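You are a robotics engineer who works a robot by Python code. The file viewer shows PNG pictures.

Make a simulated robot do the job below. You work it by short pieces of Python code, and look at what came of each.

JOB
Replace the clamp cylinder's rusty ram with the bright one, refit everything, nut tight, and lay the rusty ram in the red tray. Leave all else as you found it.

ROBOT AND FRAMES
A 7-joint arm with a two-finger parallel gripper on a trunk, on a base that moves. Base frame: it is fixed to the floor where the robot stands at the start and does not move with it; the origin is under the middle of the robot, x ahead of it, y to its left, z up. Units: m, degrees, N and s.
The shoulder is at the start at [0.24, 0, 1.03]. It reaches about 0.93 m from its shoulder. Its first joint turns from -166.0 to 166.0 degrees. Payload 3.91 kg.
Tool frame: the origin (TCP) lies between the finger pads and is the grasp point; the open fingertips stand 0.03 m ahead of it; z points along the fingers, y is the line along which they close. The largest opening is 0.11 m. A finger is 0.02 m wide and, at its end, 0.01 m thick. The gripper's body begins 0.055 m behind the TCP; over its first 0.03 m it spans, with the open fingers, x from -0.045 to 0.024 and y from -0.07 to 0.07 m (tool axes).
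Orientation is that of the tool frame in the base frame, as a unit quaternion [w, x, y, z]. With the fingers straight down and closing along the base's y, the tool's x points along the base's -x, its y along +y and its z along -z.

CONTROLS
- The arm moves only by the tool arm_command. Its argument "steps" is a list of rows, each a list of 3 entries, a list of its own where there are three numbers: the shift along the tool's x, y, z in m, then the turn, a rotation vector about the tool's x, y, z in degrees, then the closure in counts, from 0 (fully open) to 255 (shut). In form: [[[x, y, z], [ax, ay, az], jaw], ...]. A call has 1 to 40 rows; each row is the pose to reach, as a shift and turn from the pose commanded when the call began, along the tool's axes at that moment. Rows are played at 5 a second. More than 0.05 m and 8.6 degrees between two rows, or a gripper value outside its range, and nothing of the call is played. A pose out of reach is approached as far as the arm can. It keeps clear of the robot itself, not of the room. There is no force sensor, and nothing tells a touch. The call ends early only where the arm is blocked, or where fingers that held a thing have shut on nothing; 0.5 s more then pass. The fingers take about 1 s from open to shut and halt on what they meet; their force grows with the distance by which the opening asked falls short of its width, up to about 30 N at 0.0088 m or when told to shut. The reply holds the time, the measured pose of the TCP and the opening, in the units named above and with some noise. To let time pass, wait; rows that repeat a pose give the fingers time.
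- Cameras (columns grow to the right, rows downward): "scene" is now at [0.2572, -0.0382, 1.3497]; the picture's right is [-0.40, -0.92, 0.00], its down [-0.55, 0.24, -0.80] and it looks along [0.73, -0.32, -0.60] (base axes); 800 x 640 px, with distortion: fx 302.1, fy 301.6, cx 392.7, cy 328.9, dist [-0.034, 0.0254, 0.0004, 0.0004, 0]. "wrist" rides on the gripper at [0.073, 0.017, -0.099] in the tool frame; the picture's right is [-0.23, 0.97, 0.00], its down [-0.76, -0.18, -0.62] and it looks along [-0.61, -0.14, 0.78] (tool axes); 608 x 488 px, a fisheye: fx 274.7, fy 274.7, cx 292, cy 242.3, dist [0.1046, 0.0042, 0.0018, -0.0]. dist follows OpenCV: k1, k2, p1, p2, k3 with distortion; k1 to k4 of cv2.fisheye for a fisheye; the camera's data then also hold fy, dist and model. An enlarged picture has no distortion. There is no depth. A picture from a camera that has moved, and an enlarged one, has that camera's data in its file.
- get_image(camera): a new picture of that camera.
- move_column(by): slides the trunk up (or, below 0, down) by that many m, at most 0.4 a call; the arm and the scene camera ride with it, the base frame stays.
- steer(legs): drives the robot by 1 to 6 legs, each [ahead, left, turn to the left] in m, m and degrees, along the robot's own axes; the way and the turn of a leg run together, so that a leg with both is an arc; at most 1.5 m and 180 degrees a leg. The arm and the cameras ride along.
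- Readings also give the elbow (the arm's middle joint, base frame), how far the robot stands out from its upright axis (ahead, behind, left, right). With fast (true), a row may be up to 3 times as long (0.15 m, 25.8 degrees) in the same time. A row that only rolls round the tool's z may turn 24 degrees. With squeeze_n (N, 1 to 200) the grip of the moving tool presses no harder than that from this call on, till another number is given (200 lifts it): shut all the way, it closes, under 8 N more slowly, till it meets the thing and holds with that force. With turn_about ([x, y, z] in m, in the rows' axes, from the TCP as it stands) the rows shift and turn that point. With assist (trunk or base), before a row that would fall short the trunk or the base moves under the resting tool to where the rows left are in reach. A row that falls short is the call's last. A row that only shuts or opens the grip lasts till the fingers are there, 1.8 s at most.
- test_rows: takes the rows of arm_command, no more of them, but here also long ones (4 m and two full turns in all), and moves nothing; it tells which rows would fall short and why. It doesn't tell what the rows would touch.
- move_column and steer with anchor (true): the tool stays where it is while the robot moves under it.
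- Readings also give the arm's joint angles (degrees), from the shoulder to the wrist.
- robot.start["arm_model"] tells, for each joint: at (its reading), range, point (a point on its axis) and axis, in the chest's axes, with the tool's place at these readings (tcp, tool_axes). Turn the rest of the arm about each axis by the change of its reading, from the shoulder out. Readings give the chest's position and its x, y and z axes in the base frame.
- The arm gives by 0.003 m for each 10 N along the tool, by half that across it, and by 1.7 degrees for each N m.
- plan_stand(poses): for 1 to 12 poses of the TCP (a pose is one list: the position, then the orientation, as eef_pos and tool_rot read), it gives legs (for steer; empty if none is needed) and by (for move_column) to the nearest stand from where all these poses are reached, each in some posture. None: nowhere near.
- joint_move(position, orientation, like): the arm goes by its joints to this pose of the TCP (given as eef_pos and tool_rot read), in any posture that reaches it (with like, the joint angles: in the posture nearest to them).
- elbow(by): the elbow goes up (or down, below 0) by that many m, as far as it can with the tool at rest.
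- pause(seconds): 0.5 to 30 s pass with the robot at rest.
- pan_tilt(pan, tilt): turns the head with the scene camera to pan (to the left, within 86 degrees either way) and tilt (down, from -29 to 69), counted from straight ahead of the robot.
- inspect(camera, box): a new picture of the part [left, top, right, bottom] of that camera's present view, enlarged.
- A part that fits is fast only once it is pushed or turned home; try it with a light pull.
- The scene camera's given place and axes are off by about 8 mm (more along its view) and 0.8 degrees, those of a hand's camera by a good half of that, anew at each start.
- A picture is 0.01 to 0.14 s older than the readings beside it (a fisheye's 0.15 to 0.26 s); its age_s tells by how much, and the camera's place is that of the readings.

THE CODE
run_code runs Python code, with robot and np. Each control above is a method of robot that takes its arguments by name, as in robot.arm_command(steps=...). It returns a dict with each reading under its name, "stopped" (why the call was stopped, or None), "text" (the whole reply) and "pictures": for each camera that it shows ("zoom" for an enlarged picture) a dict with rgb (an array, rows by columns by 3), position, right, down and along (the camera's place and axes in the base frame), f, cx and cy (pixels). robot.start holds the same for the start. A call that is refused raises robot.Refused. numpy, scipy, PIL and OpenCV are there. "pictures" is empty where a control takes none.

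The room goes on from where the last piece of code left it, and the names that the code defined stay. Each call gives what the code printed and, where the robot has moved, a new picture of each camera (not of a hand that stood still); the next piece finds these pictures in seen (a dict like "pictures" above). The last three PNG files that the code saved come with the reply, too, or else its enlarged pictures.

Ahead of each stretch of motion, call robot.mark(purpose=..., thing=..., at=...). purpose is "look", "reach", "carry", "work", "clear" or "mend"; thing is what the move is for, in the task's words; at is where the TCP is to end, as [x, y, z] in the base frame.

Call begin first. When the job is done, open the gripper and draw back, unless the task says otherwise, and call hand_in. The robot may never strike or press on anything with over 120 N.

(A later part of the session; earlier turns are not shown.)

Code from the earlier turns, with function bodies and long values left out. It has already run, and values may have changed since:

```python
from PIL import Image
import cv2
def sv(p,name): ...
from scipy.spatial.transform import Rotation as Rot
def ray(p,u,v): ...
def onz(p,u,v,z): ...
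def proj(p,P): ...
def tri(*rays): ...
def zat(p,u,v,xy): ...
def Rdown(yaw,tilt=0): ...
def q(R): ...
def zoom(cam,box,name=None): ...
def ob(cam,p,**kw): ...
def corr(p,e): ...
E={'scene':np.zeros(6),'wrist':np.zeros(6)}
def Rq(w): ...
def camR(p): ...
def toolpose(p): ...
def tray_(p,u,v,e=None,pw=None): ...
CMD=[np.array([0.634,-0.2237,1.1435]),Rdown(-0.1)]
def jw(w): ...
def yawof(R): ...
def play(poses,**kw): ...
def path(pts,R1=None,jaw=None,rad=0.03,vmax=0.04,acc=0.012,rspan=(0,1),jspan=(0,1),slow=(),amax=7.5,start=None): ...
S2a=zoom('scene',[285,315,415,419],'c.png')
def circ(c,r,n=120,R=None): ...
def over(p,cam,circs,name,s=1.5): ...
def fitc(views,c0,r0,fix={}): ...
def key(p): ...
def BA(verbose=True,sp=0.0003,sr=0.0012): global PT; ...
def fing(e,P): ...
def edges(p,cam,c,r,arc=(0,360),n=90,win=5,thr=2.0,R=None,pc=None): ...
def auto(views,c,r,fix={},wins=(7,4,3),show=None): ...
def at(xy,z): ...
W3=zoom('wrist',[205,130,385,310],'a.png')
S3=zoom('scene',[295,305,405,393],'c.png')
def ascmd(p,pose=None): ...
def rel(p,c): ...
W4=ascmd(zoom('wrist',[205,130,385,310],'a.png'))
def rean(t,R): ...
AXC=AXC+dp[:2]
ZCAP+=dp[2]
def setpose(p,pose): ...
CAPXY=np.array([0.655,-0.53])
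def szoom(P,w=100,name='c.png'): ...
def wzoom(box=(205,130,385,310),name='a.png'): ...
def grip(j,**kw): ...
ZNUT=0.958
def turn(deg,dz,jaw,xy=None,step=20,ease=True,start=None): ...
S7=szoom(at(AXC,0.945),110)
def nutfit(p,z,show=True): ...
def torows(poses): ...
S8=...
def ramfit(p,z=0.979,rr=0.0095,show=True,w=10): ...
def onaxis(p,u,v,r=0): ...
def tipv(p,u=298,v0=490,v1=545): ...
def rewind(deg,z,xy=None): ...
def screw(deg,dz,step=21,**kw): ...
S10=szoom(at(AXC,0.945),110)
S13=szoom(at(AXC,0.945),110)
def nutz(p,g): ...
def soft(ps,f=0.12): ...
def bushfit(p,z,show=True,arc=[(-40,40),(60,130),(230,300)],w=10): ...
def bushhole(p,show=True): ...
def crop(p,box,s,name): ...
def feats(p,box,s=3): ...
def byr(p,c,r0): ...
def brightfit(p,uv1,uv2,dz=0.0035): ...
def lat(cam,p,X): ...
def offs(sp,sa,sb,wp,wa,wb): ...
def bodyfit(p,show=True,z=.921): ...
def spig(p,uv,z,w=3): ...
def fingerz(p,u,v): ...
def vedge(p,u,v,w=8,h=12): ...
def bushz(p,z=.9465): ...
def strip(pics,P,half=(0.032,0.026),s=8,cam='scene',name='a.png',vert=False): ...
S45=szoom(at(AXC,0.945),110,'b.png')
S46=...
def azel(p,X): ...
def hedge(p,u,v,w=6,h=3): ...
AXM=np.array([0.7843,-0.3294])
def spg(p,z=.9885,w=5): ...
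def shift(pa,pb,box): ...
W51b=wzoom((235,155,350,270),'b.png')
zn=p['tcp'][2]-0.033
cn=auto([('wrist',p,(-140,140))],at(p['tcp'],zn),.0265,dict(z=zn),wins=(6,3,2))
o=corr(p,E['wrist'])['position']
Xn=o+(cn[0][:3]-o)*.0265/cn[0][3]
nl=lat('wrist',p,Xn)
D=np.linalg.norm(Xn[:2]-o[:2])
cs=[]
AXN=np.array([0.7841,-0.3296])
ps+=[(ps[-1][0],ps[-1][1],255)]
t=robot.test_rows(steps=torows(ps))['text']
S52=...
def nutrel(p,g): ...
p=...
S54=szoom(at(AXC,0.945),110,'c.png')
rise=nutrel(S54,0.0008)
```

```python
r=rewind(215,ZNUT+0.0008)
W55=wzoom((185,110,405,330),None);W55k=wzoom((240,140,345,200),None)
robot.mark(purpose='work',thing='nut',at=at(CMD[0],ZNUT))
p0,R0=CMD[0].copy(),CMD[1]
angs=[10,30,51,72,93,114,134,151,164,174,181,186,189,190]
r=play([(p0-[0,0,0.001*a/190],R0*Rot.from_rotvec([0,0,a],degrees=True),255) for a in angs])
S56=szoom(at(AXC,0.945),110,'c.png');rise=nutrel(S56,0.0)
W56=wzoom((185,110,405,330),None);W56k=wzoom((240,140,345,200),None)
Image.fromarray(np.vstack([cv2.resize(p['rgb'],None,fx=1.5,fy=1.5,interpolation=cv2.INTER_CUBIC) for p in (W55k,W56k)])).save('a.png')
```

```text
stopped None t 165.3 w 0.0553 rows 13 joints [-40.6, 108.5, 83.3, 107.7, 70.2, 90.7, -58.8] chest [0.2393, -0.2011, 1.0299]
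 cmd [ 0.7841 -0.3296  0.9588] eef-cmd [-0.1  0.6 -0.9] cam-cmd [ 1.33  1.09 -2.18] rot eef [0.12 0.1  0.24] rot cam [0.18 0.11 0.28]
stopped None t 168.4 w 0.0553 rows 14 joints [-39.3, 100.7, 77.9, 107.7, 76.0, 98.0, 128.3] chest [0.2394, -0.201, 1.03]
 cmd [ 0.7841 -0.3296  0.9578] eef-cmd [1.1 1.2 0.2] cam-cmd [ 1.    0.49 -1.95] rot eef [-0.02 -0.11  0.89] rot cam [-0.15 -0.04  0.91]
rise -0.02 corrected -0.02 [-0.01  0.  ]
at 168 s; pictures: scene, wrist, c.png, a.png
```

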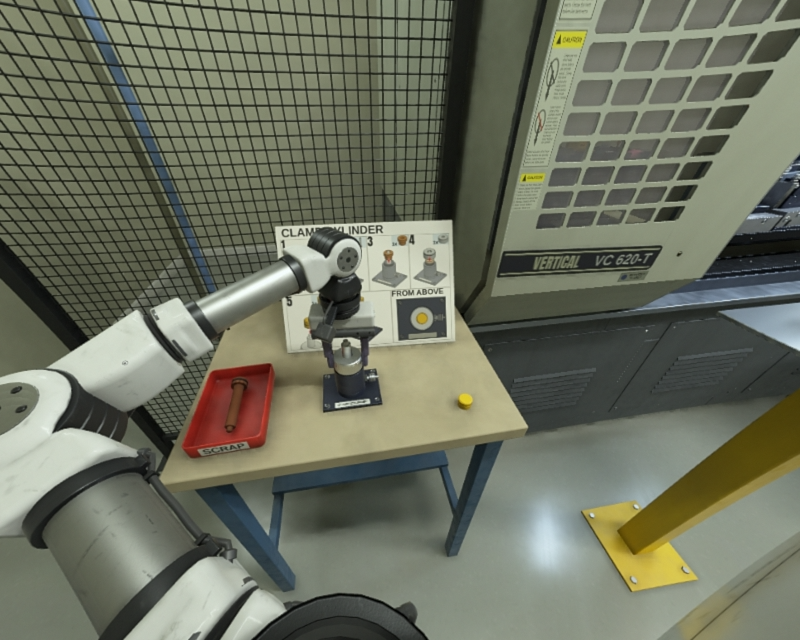

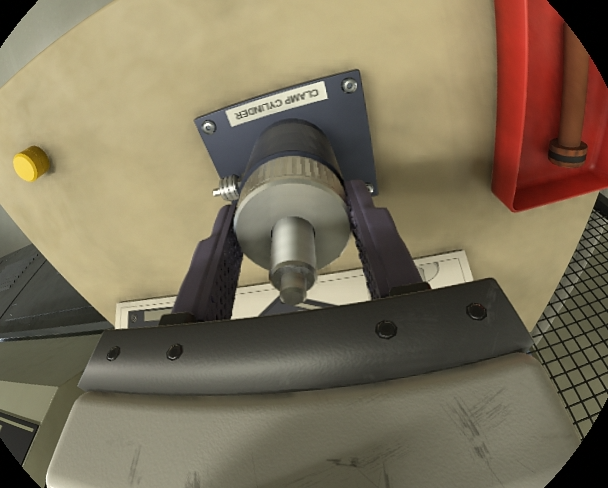

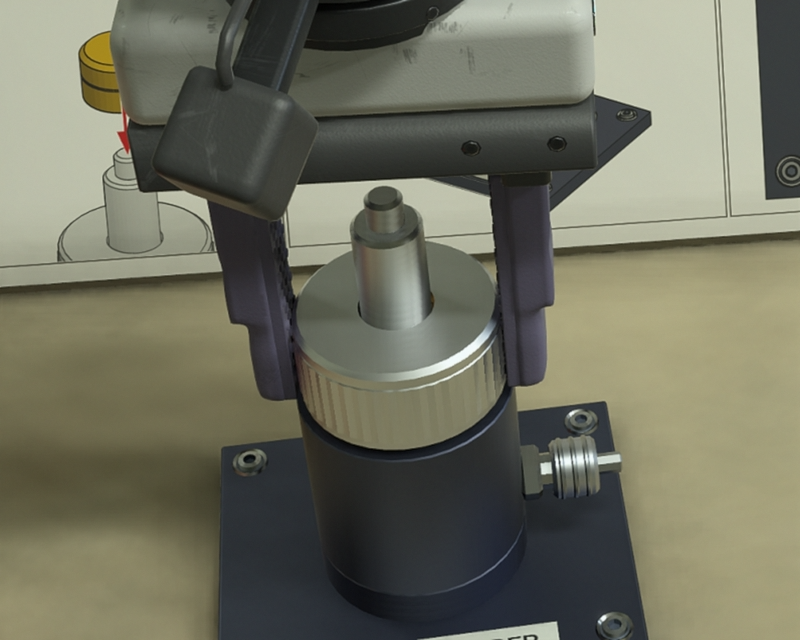

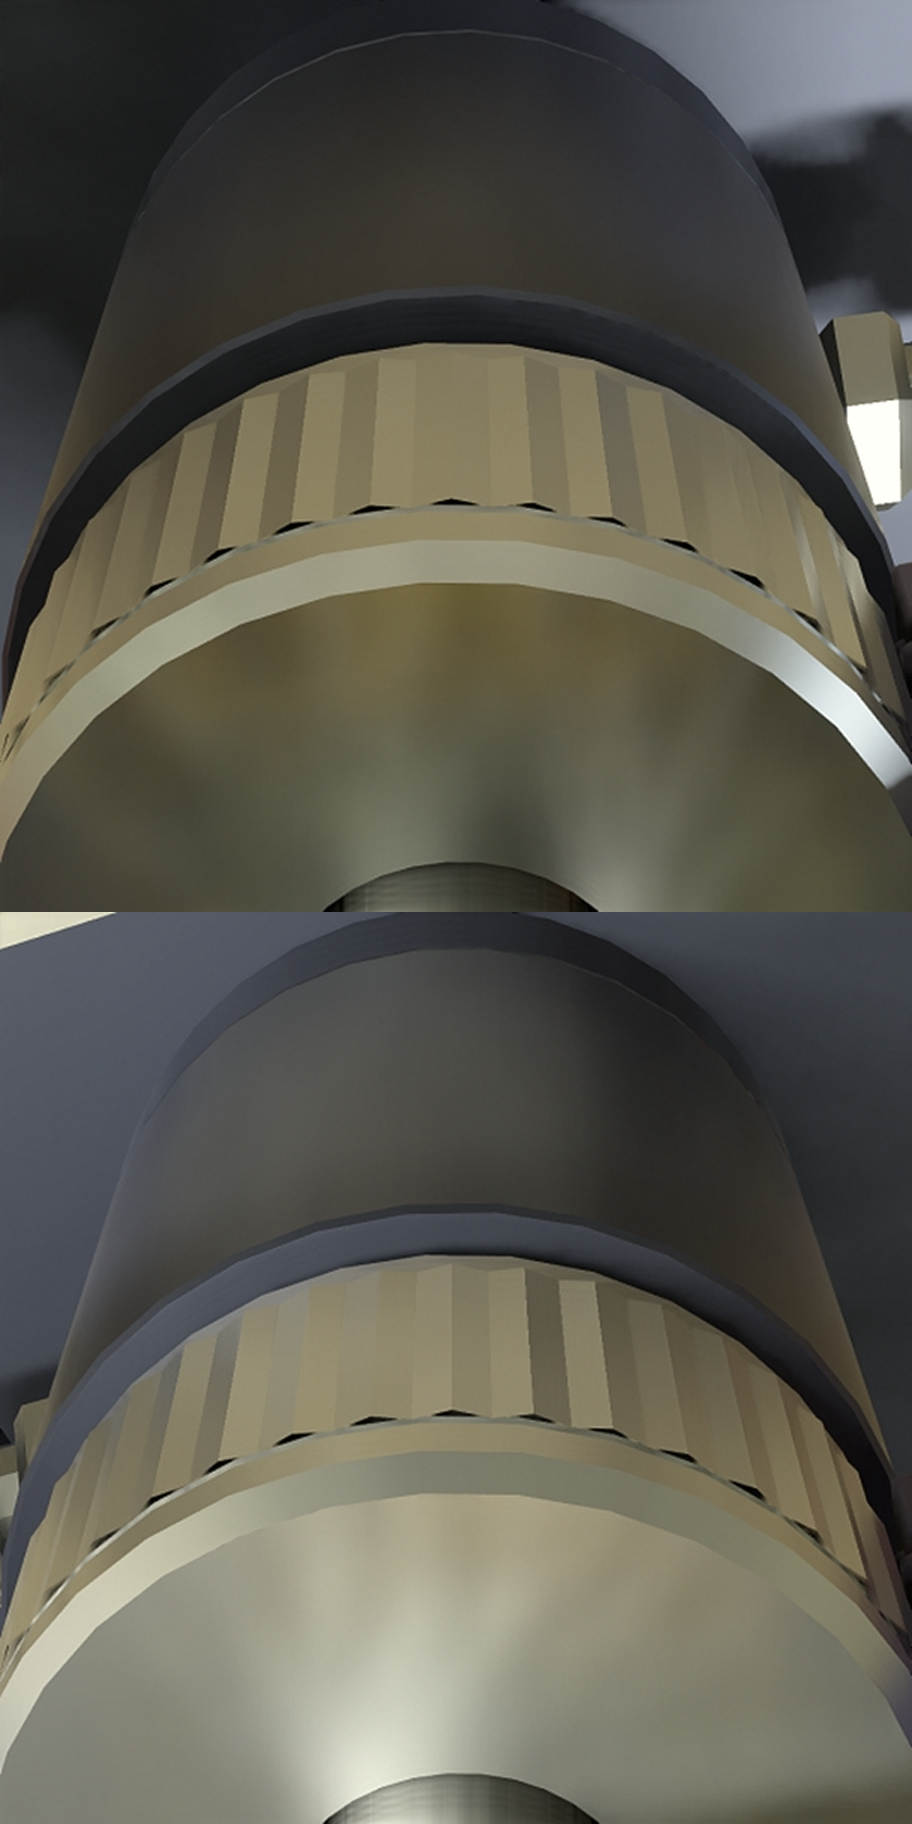

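```python
robot.mark(purpose='work',thing='nut',at=at(CMD[0],ZNUT))
p0,R0=CMD[0].copy(),CMD[1]
r=play([(p0,R0*Rot.from_rotvec([0,0,a],degrees=True),255) for a in (3,6.5,9.5,11)])
S57=szoom(at(AXC,0.945),110,'c.png');rise=nutrel(S57,0.0)
W57=wzoom((185,110,405,330),None);W57k=wzoom((240,140,345,200),None)
def knurls(pics,name='a.png'): Image.fromarray(np.vstack([cv2.resize(p['rgb'][200:440,100:510],None,fx=2.2,fy=1.6,interpolation=cv2.INTER_CUBIC) for p in pics])).save(name)
knurls([W55k,W56k,W57k])
```

```text
stopped None t 169.4 w 0.0553 rows 4 joints [-39.1, 99.9, 77.3, 107.7, 76.6, 98.8, 138.1] chest [0.2394, -0.201, 1.03]
 cmd [ 0.7841 -0.3296  0.9578] eef-cmd [1.  1.1 0.1] cam-cmd [ 0.81  1.33 -1.14] rot eef [-0.11  0.03  1.93] rot cam [-0.12 -0.05  1.9 ]
rise 0.06 corrected 0.01 [-0.06 -0.05]
at 169 s; pictures: scene, wrist, c.png, a.png
```

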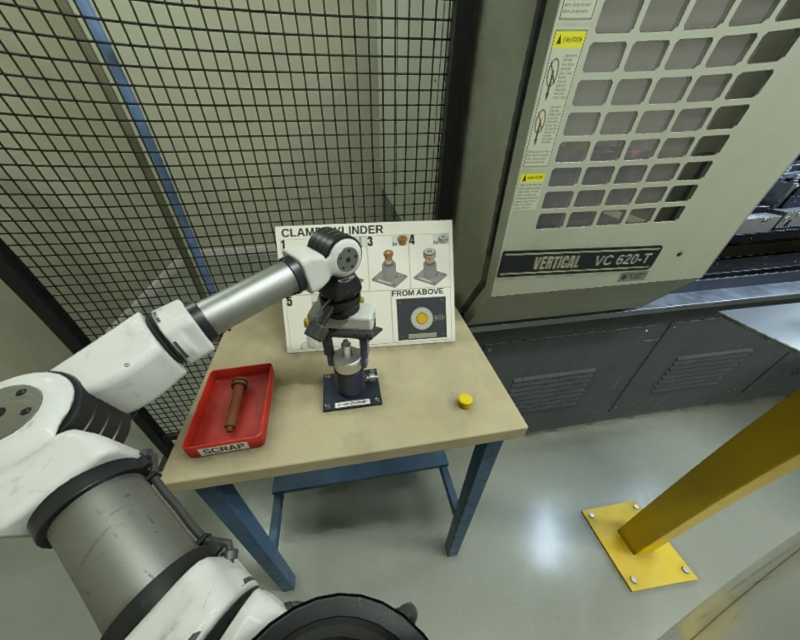

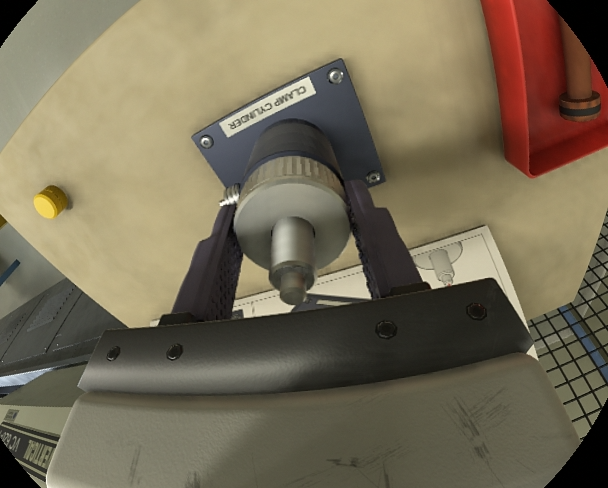

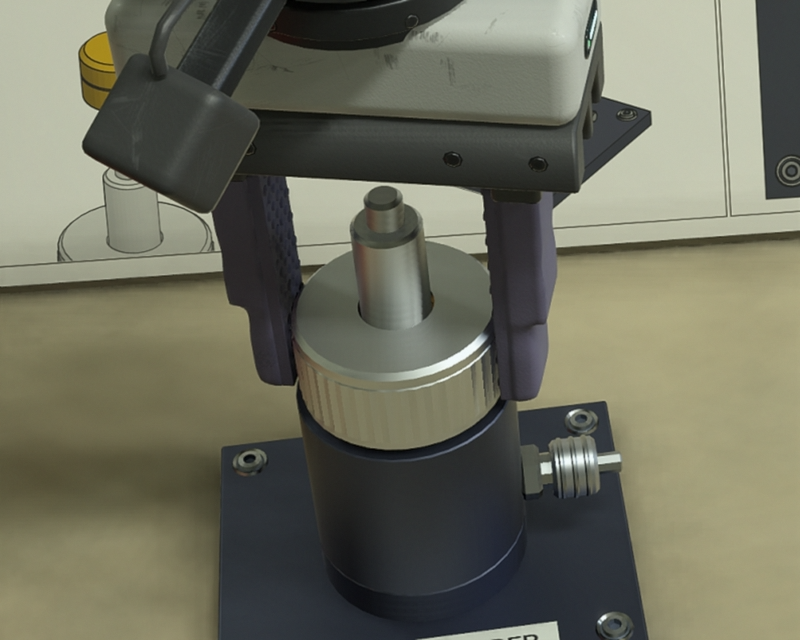

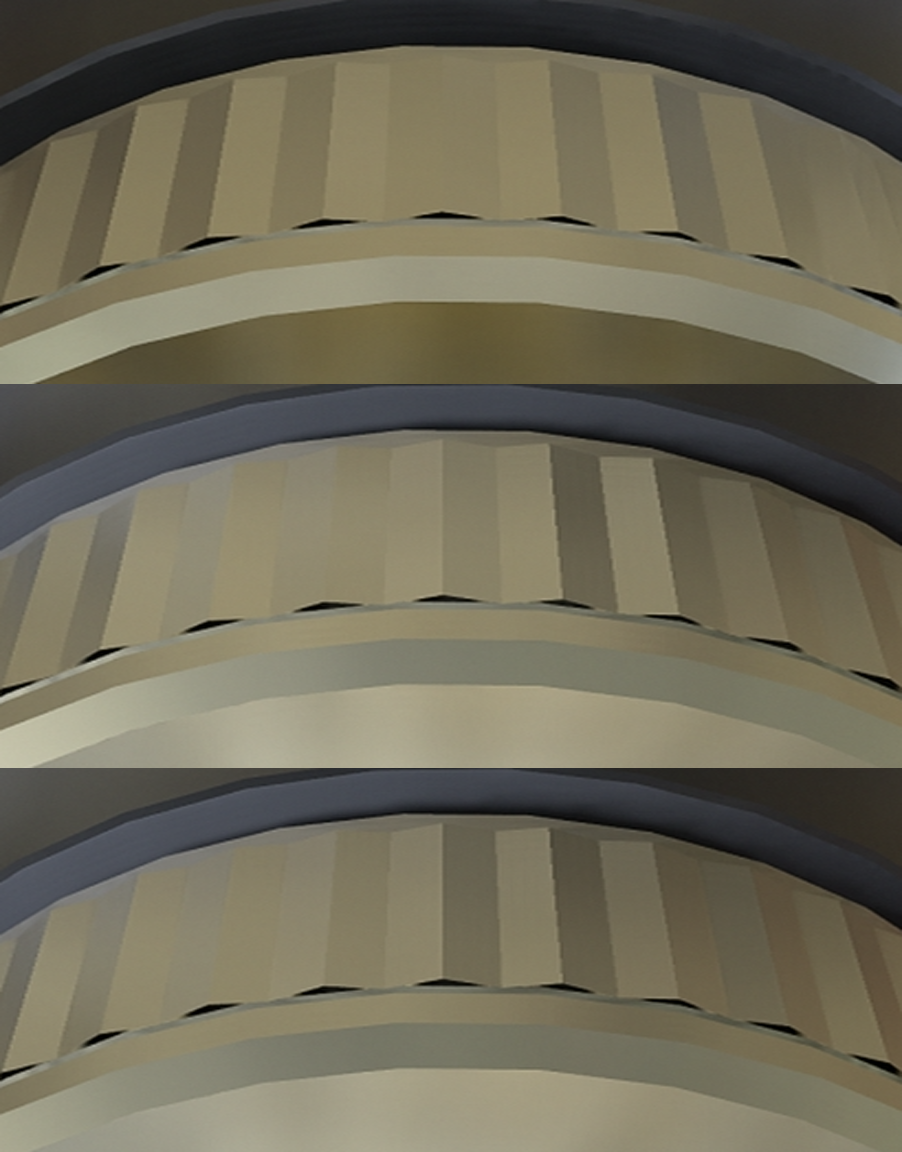

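```python
p0,R0=CMD[0].copy(),CMD[1]
r=play([(p0,R0*Rot.from_rotvec([0,0,a],degrees=True),255) for a in (3,6,9,10.5,11)])
S58=szoom(at(AXC,0.945),110,'c.png');rise=nutrel(S58,0.0)
W58=wzoom((185,110,405,330),None);W58k=wzoom((240,140,345,200),None)
knurls([W56k,W57k,W58k])
```

```text
stopped None t 170.6 w 0.0553 rows 5 joints [-38.9, 99.1, 76.7, 107.8, 77.2, 99.6, 149.3] chest [0.2395, -0.2012, 1.03]
 cmd [ 0.7841 -0.3296  0.9578] eef-cmd [0.9 1.1 0. ] cam-cmd [ 2.42  1.08 -1.05] rot eef [0.   0.   1.65] rot cam [-0.17  0.05  1.53]
rise -0.05 corrected -0.07 [-0.02 -0.02]
at 171 s; pictures: scene, wrist, c.png, a.png
```

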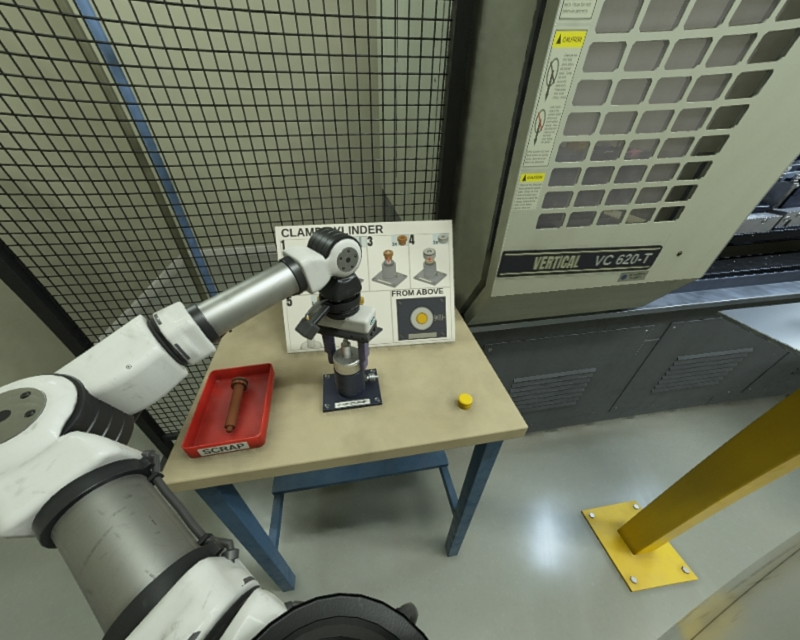

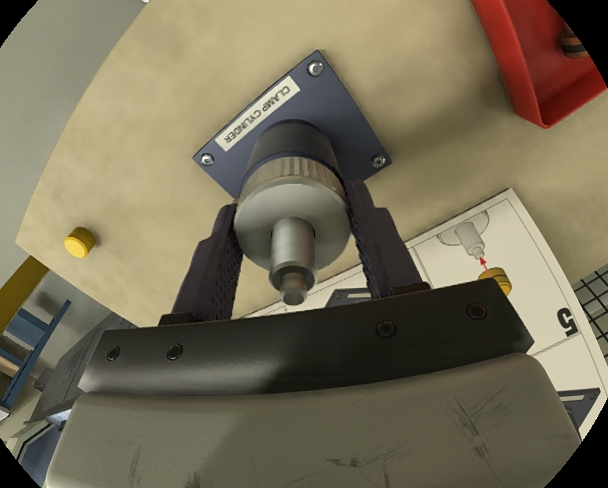

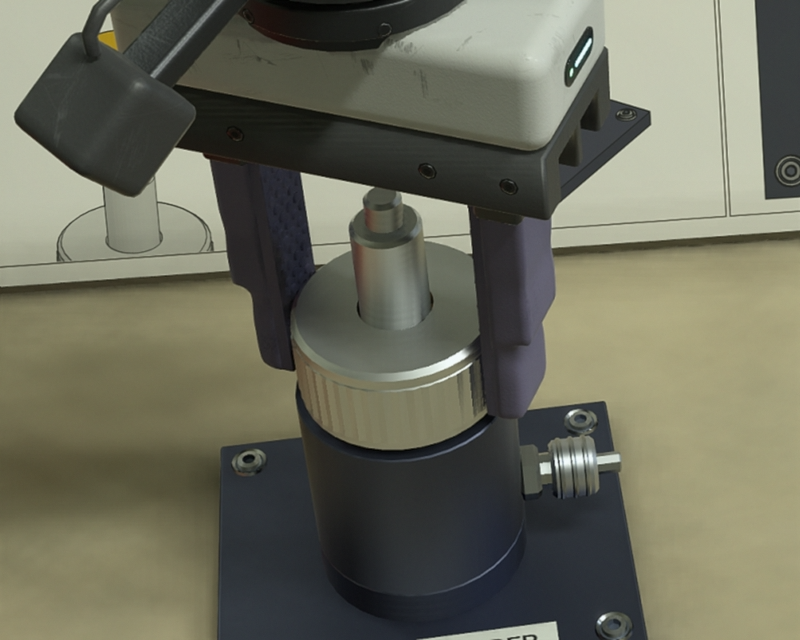

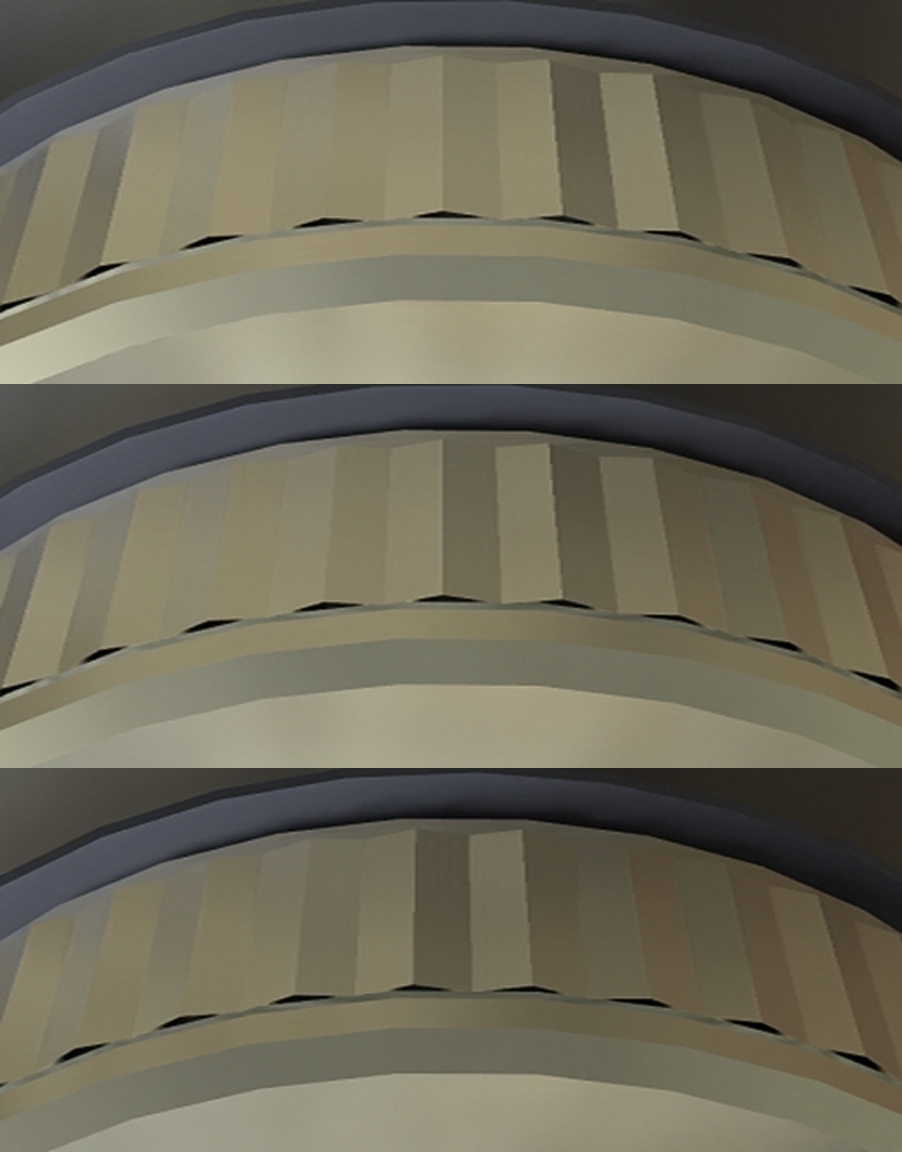

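```python
robot.mark(purpose='clear',thing='nut',at=at(CMD[0],CMD[0][2]))
r=grip(jw(0.07))
ZCP=0.8825
robot.mark(purpose='reach',thing='yellow cap',at=at(CAPXY,ZCP))
ps=soft(path([at(AXN,1.045),at(CAPXY,0.98),at(CAPXY,ZCP)],Rdown(-45),jw(0.048),rad=[0.03,0.06],jspan=(0.35,1),slow=[(-0.03,0,0.016)]))
t=robot.test_rows(steps=torows(ps))['text'];print(t,len(ps))
if t.startswith('every'):
    r=play(ps)
    W59=wzoom((205,130,385,310),'a.png')
    def capfit(p):
        z=p['tcp'][2]-.033
        a=auto([('wrist',p,(-55,55))],at(p['tcp'],z),.014,dict(z=z,r=.014),wins=(12,5,2))
        b=auto([('wrist',p,(115,245))],at(a[0],z+.018),.014,dict(z=z+.018,r=.014),wins=(8,4,2))
        print('cap bottom',rel(p,a),'\ncap rim',rel(p,b));return a,b
    capfit(W3);a,b=capfit(W59)
    S59=szoom(at(AXC,0.95),90,'c.png')
```

```text
stopped None t 171.3 w 0.0694 rows 1 joints [-38.9, 99.0, 76.7, 107.8, 77.2, 99.7, 150.5] chest [0.2395, -0.2012, 1.03]
 cmd [ 0.7841 -0.3296  0.9578] eef-cmd [0.8 1.1 0. ] cam-cmd [0.48 0.79 0.2 ] rot eef [ 0.11 -0.04  0.27] rot cam [-0.08  0.12  0.29]
every row is in reach 15
stopped None t 174.7 w 0.0474 rows 15 joints [-10.6, 100.2, 88.3, 112.0, 79.9, 87.7, 123.5] chest [0.2397, -0.2005, 1.0311]
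 cmd [ 0.655  -0.53    0.8825] eef-cmd [ 1.  -0.7  0.5] cam-cmd [ 1.69 -0.1  -2.24] rot eef [ 0.    0.   -0.03] rot cam [-0.02  0.1  -0.03]
cap bottom (array([-0.33, -0.24, 33.  ]), array([ 0.785 , -0.3302,  0.9806,  0.014 ]), (0.023, [27])) 
cap rim (array([-0.02, -0.29, 15.  ]), array([ 0.7847, -0.33  ,  0.9986,  0.014 ]), (0.179, [31]))
cap bottom (array([-0.48,  1.99, 33.  ]), array([ 0.6567, -0.5289,  0.8495,  0.014 ]), (0.218, [10])) 
cap rim (array([ 1.32,  2.1 , 15.  ]), array([ 0.6555, -0.5276,  0.8675,  0.014 ]), (0.219, [13]))
at 175 s; pictures: scene, wrist, a.png, c.png
```

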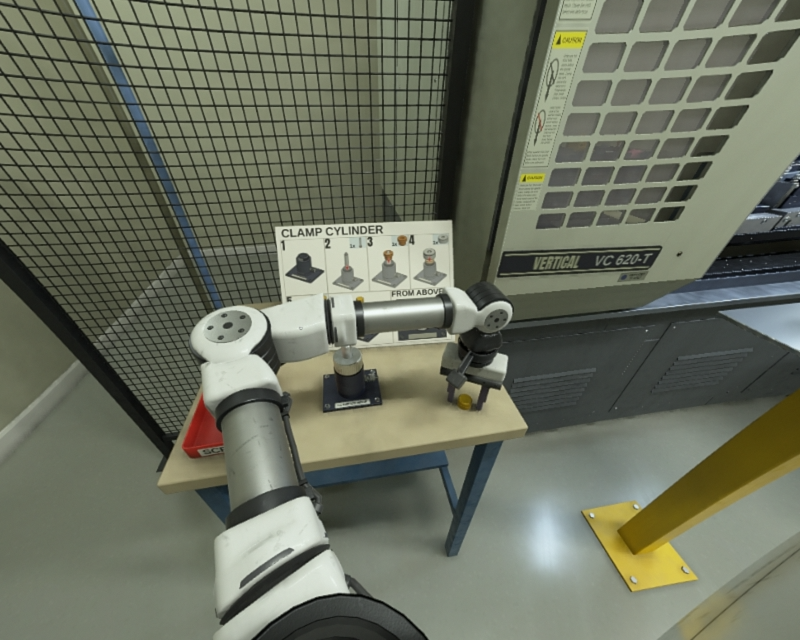

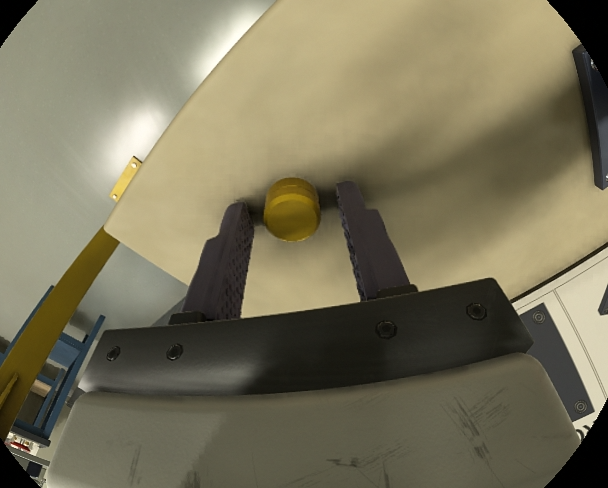

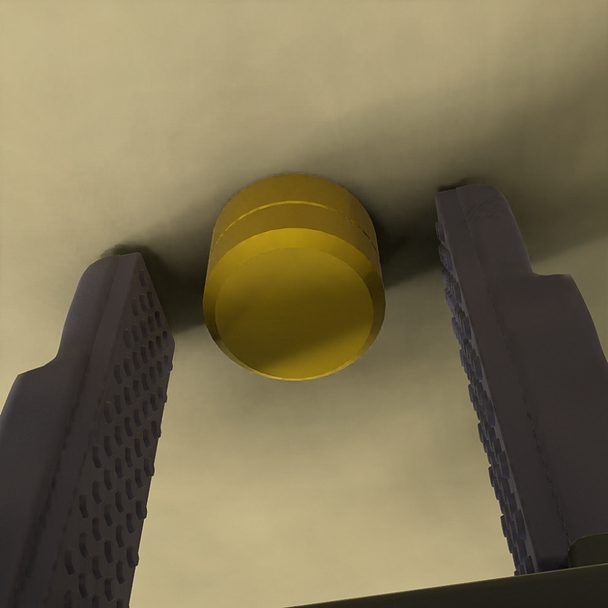

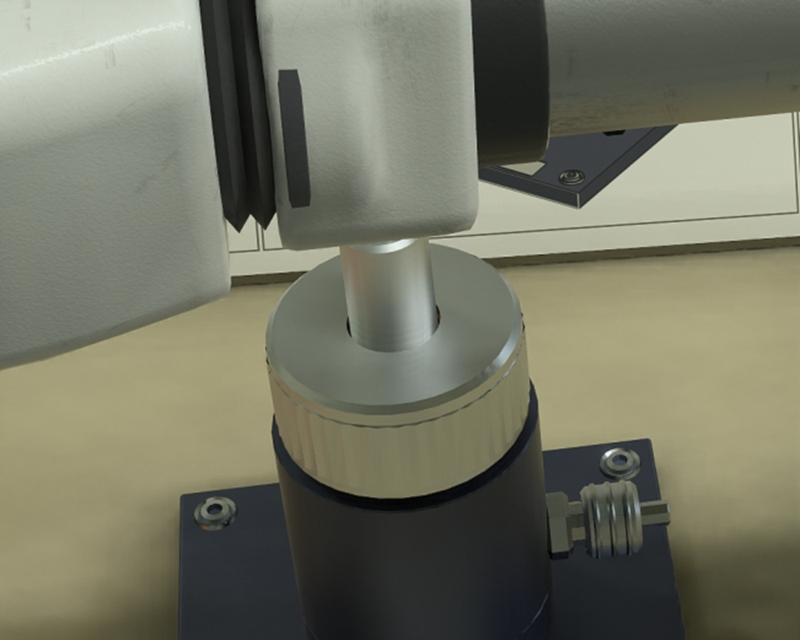

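```python
def capfit(p,uv):
    z=p['tcp'][2]-.015;c=onz(corr(p,E['wrist']),*uv,z)
    b=auto([('wrist',p,[(-50,50),(115,160),(200,245)])],c,.014,dict(z=z),wins=(5,3,2))
    a=auto([('wrist',p,(-55,55))],at(b[0],z-.018),.014,dict(z=z-.018,r=.014),wins=(6,3,2))
    print('cap bottom',rel(p,a),'\ncap rim',rel(p,b),byr(p,b,.014));return a,b
capfit(W4,(296,317));a,b=capfit(W59,(294,304))
d=byr(W59,b,.014)/1000;assert 0.0003<d[0]<0.0035 and abs(d[1])<0.0015
p=CMD[0]+CMD[1].apply([0.75*d[0],0.75*(d[1]+0.00027),0])
r=play([(p,CMD[1],jw(0.04)),(p,CMD[1],255)]);assert 0.025<r['width']<0.029
robot.mark(purpose='carry',thing='yellow cap',at=at(AXM,ZCAP))
ps=soft(path([at(p,0.99),at(AXM,1.06),at(AXM,ZCAP+0.0145)],Rdown(-45),rad=[0.06,0.022],vmax=0.038,acc=0.009,slow=[(-0.035,0,0.012)]))
t=robot.test_rows(steps=torows(ps))['text'];print(t,len(ps))
if t.startswith('every'):
    r=play(ps)
    W60=wzoom((205,110,385,290),'a.png');a,b=capfit(W60,(296,384))
    S60=szoom(at(AXC,0.985),70,'c.png')
```

```text
cap bottom (array([-0.33, -0.29, 33.  ]), array([ 0.7849, -0.3302,  1.0026,  0.014 ]), (0.028, [27])) 
cap rim (array([ 0.51, -0.24, 15.  ]), array([ 0.7844, -0.3296,  1.0206,  0.0144]), (0.163, [22])) [ 2.68  0.24 11.77]
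cap bottom (array([ 2.18, -0.08, 33.  ]), array([ 0.6534, -0.5285,  0.8495,  0.014 ]), (0.054, [27])) 
cap rim (array([ 2.44,  0.01, 15.  ]), array([ 0.6533, -0.5283,  0.8675,  0.0139]), (0.025, [44])) [ 1.87 -0.12 15.87]
stopped None t 175.7 w 0.0267 rows 2 joints [-10.9, 100.2, 88.3, 112.5, 79.9, 87.7, 123.3] chest [0.2397, -0.2005, 1.0311]
 cmd [ 0.6541 -0.5289  0.8825] eef-cmd [ 0.3122 -0.5713  0.    ] cam-cmd [ 1.3   1.58 -1.39] rot eef [ 0.    0.   -0.03] rot cam [-0.01  0.16 -0.13]
every row is in reach 16
stopped None t 179.1 w 0.0272 rows 16 joints [-37.5, 104.1, 70.7, 102.5, 71.5, 105.1, 155.1] chest [0.2387, -0.1993, 1.0304]
 cmd [ 0.7843 -0.3294  1.0281] eef-cmd [-0.5 -1.6  0.2] cam-cmd [ 1.14  1.68 -0.76] rot eef [ 0.    0.   -0.03] rot cam [ 0.06  0.12 -0.13]
cap bottom (array([ 2.58, -1.73, 33.  ]), array([ 0.7812, -0.3288,  0.9951,  0.014 ]), (0.166, [13])) 
cap rim (array([ 1.27, -0.06, 15.  ]), array([ 0.7834, -0.3286,  1.0131,  0.0146]), (0.164, [21])) [ 4.38  0.62 10.33]
at 179 s; pictures: scene, wrist, a.png, c.png
```

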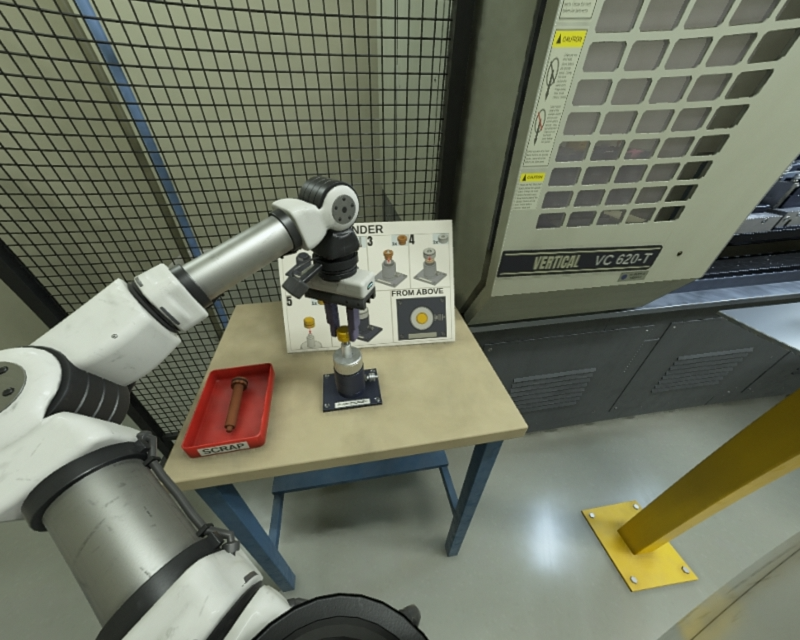

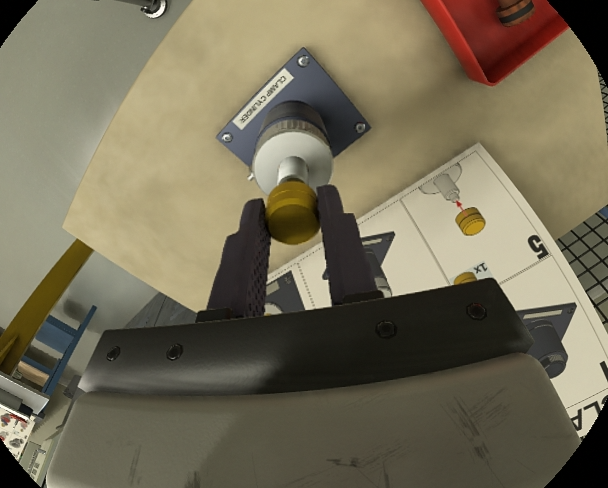

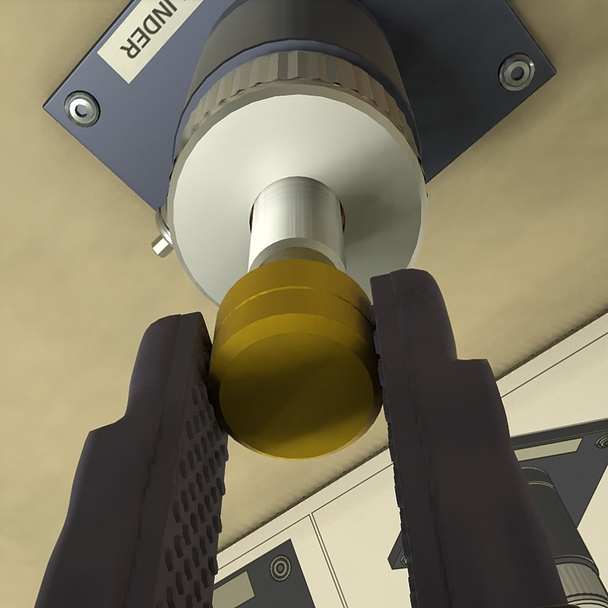

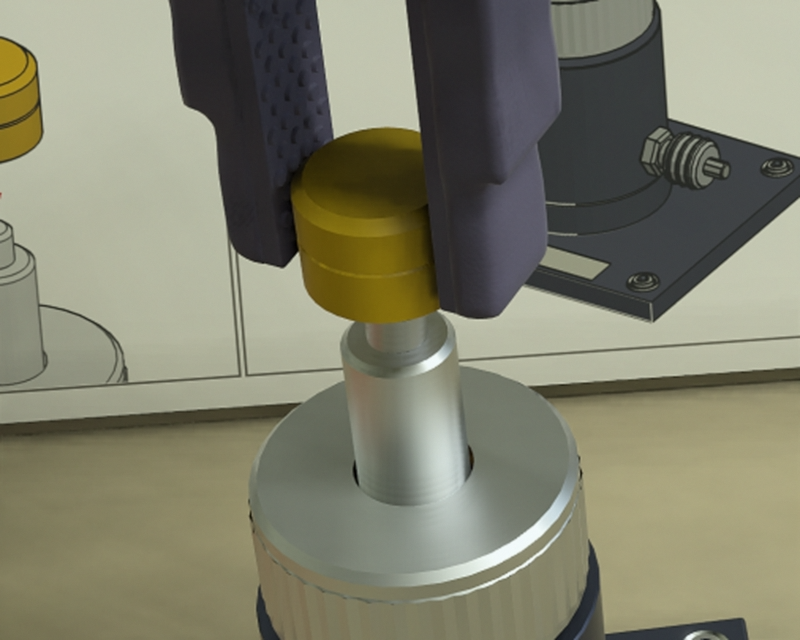

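```python
z=CMD[0][2]-.0333
wa=auto([('wrist',W60,(-58,58))],at(CMD[0],z),.014,dict(z=z,r=.014),wins=(7,3,2));print('w cap',rel(W60,wa))
wn=auto([('wrist',W60,(-110,110))],at(CMD[0],.9515),.0265,dict(z=.9515),wins=(4,3,2));print('w nut',rel(W60,wn),byr(W60,wn,.0265))
wr=auto([('wrist',W60,(-70,70))],at(CMD[0],.9793),.0095,dict(z=.9793,r=.0095),wins=(5,3,2));print('w ram',rel(W60,wr))
sa=auto([('scene',S60,(-85,25))],[0.7846,-0.3289,z],.014,dict(z=z,r=.014),wins=(8,3,2));print('s cap',sa)
sr=auto([('scene',S60,[(70,130),(230,290),(-50,50)])],[0.785,-0.3289,.9785],.0095,dict(z=.9785),wins=(3,2));print('s ram',sr)
over(W60,'wrist',[(c[0][:3],c[0][3]) for c in (wa,wn,wr)],'a.png');over(S60,'scene',[(c[0][:3],c[0][3]) for c in (sa,sr)],'b.png')
print(offs(S60,sa[0],sr[0],W60,wa[0],wr[0])*1000)
print('seated cap at first',auto([('scene',S3,(-85,20))],[0.7846,-0.3289,.9805],.014,dict(z=.9805,r=.014),wins=(8,3,2)),auto([('scene',S2a,(-85,85))],[0.7846,-0.3289,.9805],.014,dict(z=.9805,r=.014),wins=(8,3,2)))
```

```text
w cap (array([-0.31, -0.26, 33.3 ]), array([ 0.7843, -0.3298,  0.9948,  0.014 ]), (0.028, [27]))
w nut (array([ 0.74,  0.29, 76.6 ]), array([ 0.784 , -0.3287,  0.9515,  0.0262]), (0.036, [54])) [-0.1   0.11 78.56]
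w ram (array([ 0.73,  0.24, 48.8 ]), array([ 0.784 , -0.3287,  0.9793,  0.0095]), (0.043, [34]))
s cap (array([ 0.785 , -0.3287,  0.9948,  0.014 ]), 0.037, [27])
s ram (array([ 0.7857, -0.329 ,  0.9785,  0.0095]), 0.116, [50])
[-0.4289  0.1575]
seated cap at first (array([ 0.7854, -0.3288,  0.9805,  0.014 ]), 0.129, [26]) (array([ 0.7853, -0.3287,  0.9805,  0.014 ]), 0.102, [40])
at 179 s; pictures: a.png, b.png
```

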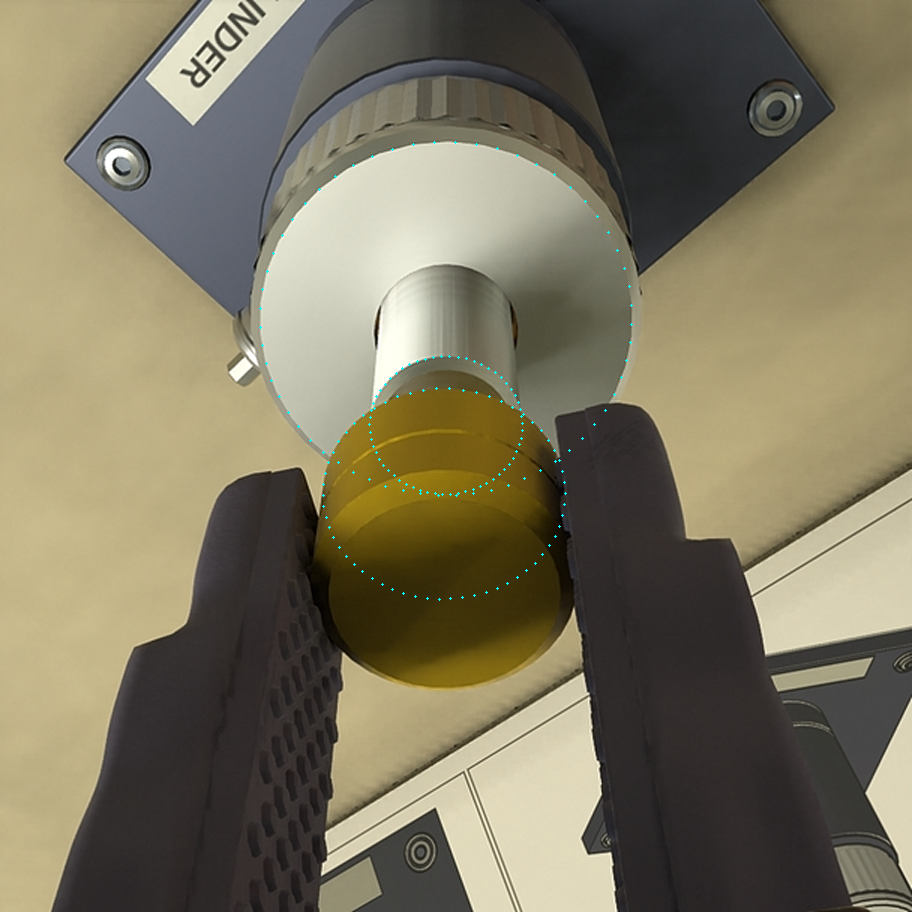

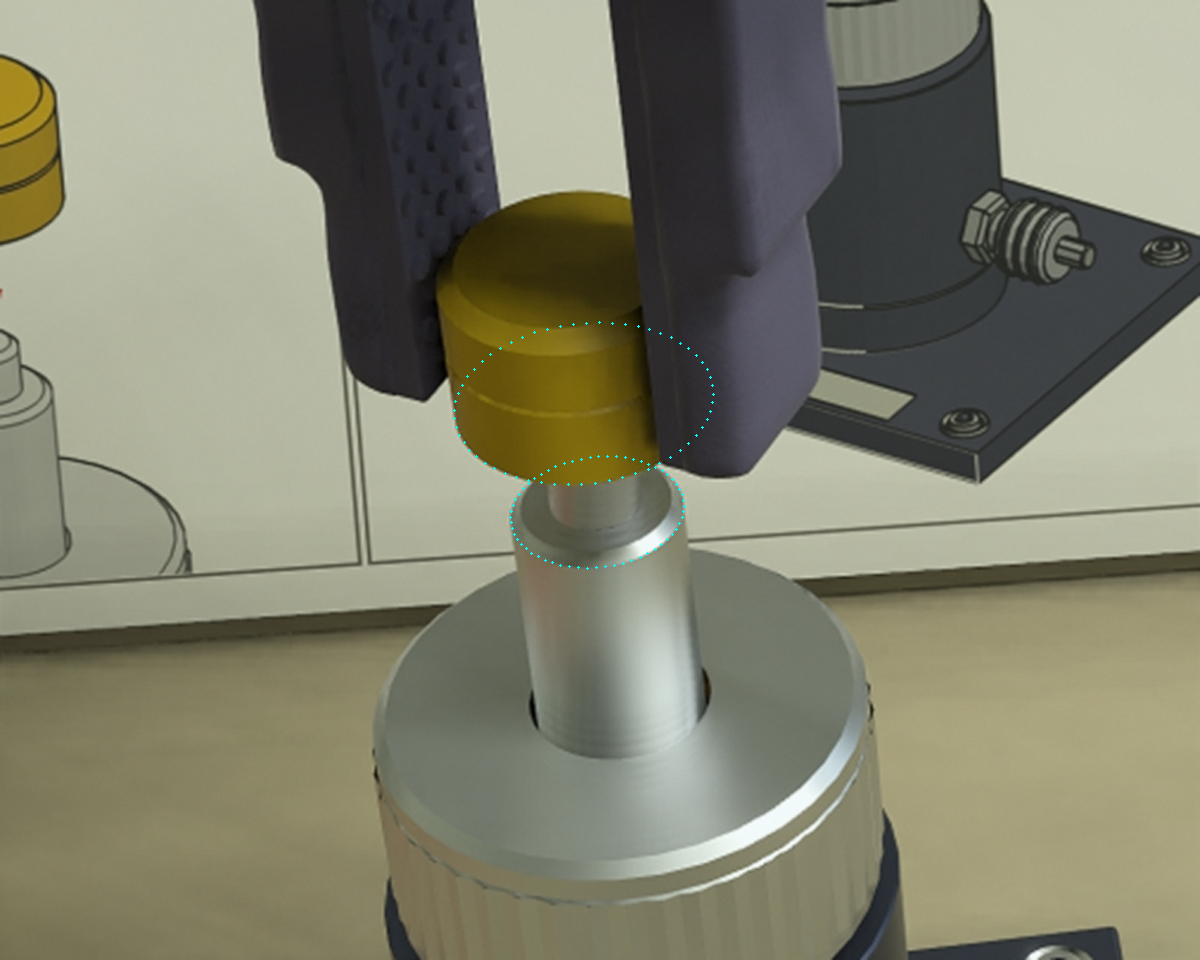

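```python
AXK=AXM+[0.0003,-0.0001]
robot.mark(purpose='work',thing='yellow cap',at=at(AXK,1.0141))
r=play(soft(path([at(AXK,1.026),at(AXK,1.006)],rad=0.001,vmax=0.0035,acc=0.004)))
W61=wzoom((205,130,385,310),'a.png');S61=szoom(at(AXC,0.985),70,None)
strip([S3,S61],[0.7846,-0.3289,0.978],(0.03,0.036),10,name='c.png')
def capz(p,z=.9805,arc=(-85,20)):
    c=auto([('scene',p,arc)],[0.7853,-0.3288,z],.014,dict(z=.9805,r=.014),wins=(10,3,2));print('cap',(c[0]*1000).round(2),c[1:]);return c
capz(S3);capz(S61)
```

```text
stopped None t 180.9 w 0.0272 rows 8 joints [-37.8, 102.9, 71.8, 103.7, 72.9, 103.9, 154.7] chest [0.2396, -0.1992, 1.0315]
 cmd [ 0.7846 -0.3295  1.006 ] eef-cmd [-0.3 -0.6  7.7] cam-cmd [-0.99  0.62  7.38] rot eef [ 0.02 -0.26 -0.03] rot cam [-0.13 -0.2  -0.03]
cap [ 785.4  -328.76  980.5    14.  ] (0.129, [26])
cap [ 785.17 -329.15  980.5    14.  ] (0.029, [26])
at 181 s; pictures: scene, wrist, a.png, c.png
```

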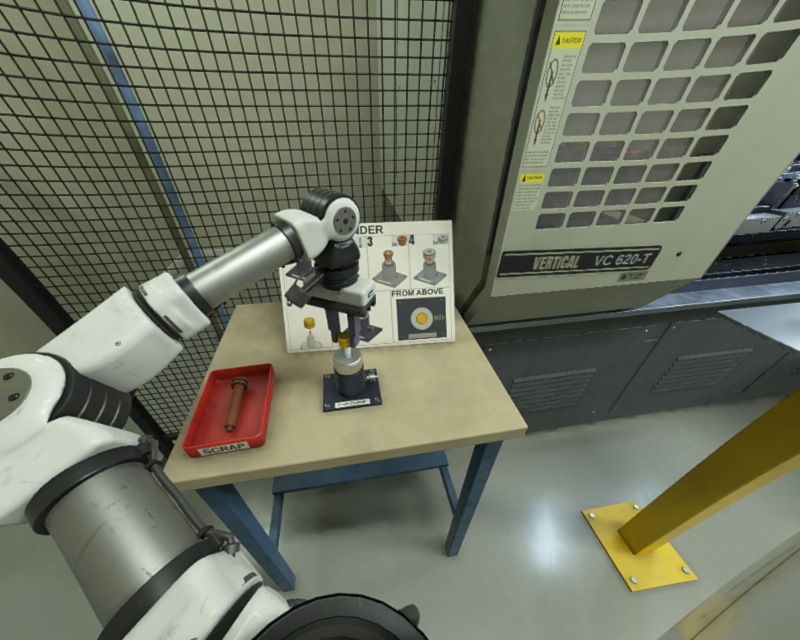

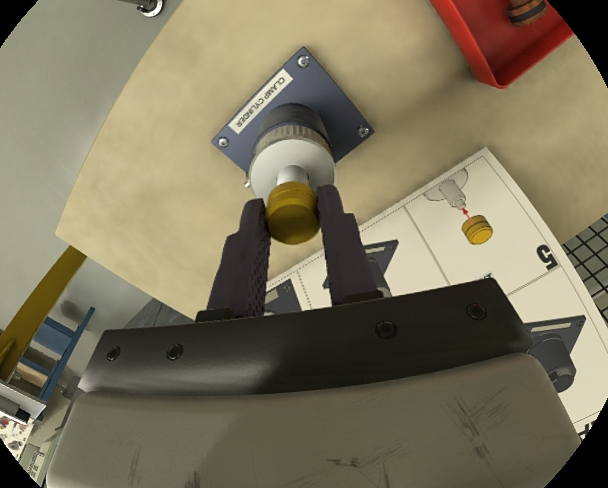

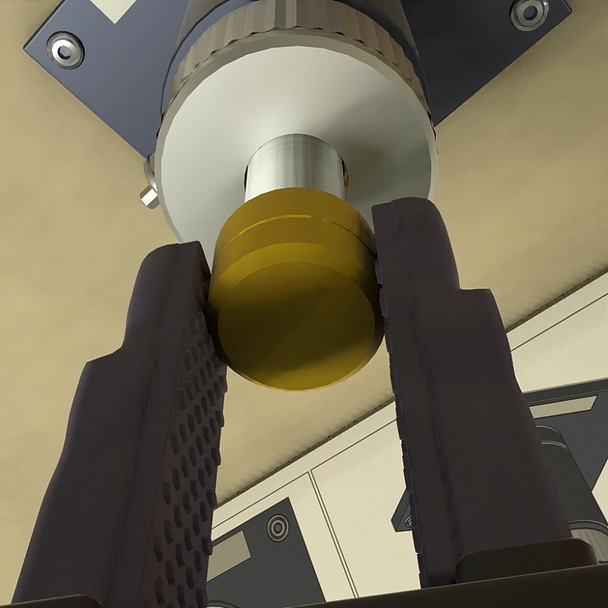

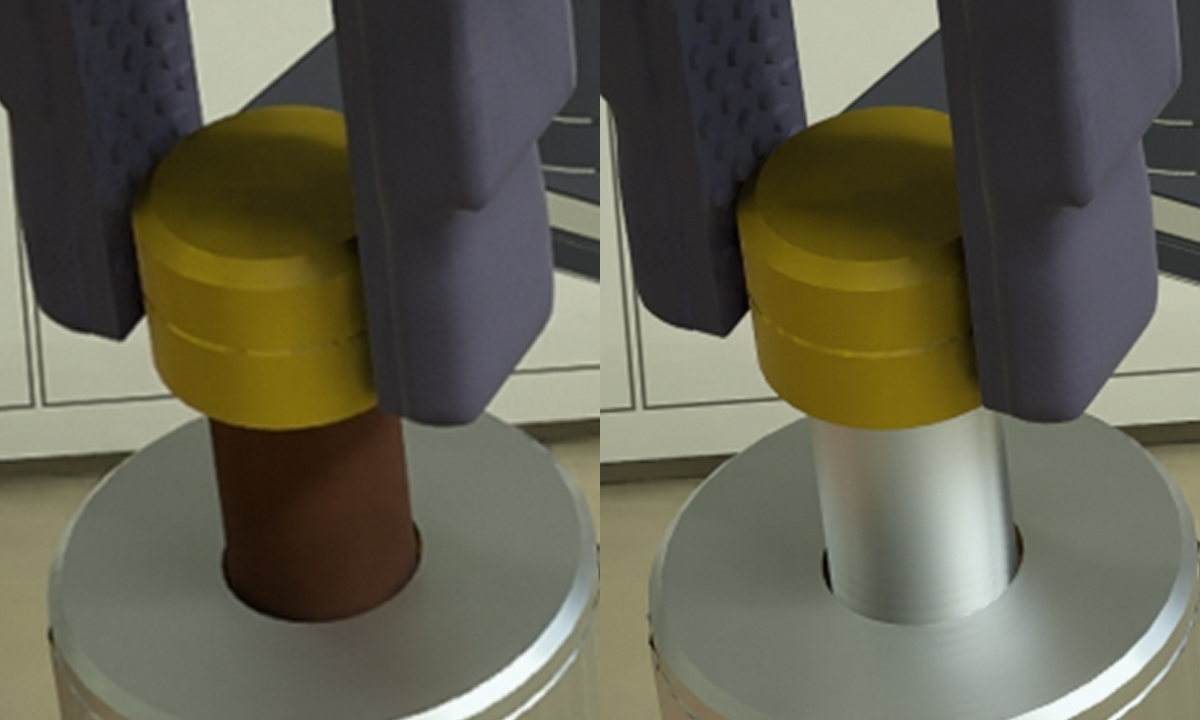

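```python
robot.mark(purpose='work',thing='yellow cap',at=at(AXK,1.0154))
r=play([(np.array(at(AXK,z)),CMD[1],255) for z in (1.010,1.0135,1.015,1.0153,1.0154)])
W62=wzoom((205,130,385,310),'a.png');S62=szoom(at(AXC,0.985),70,None)
strip([S61,S62],[0.7846,-0.3289,0.978],(0.03,0.036),10,name='c.png');capz(S62)
print('nut in wrist picture',shift(W61,W62,(200,10,400,90)),'cap',shift(W61,W62,(235,200,360,395)))
```

```text
stopped None t 182.0 w 0.0272 rows 5 joints [-37.7, 103.1, 71.7, 103.5, 72.5, 104.2, 154.8] chest [0.2391, -0.2011, 1.0295]
 cmd [ 0.7846 -0.3295  1.0154] eef-cmd [ 1.4 -1.1  0.4] cam-cmd [ 1.19 -0.2  -1.74] rot eef [ 0.11 -0.04 -0.18] rot cam [-0.02  0.09 -0.04]
cap [ 786.74 -329.2   980.5    14.  ] (0.046, [25])
nut in wrist picture [-0.81 -0.59] cap [-0.05  0.07]
at 182 s; pictures: scene, wrist, a.png, c.png
```

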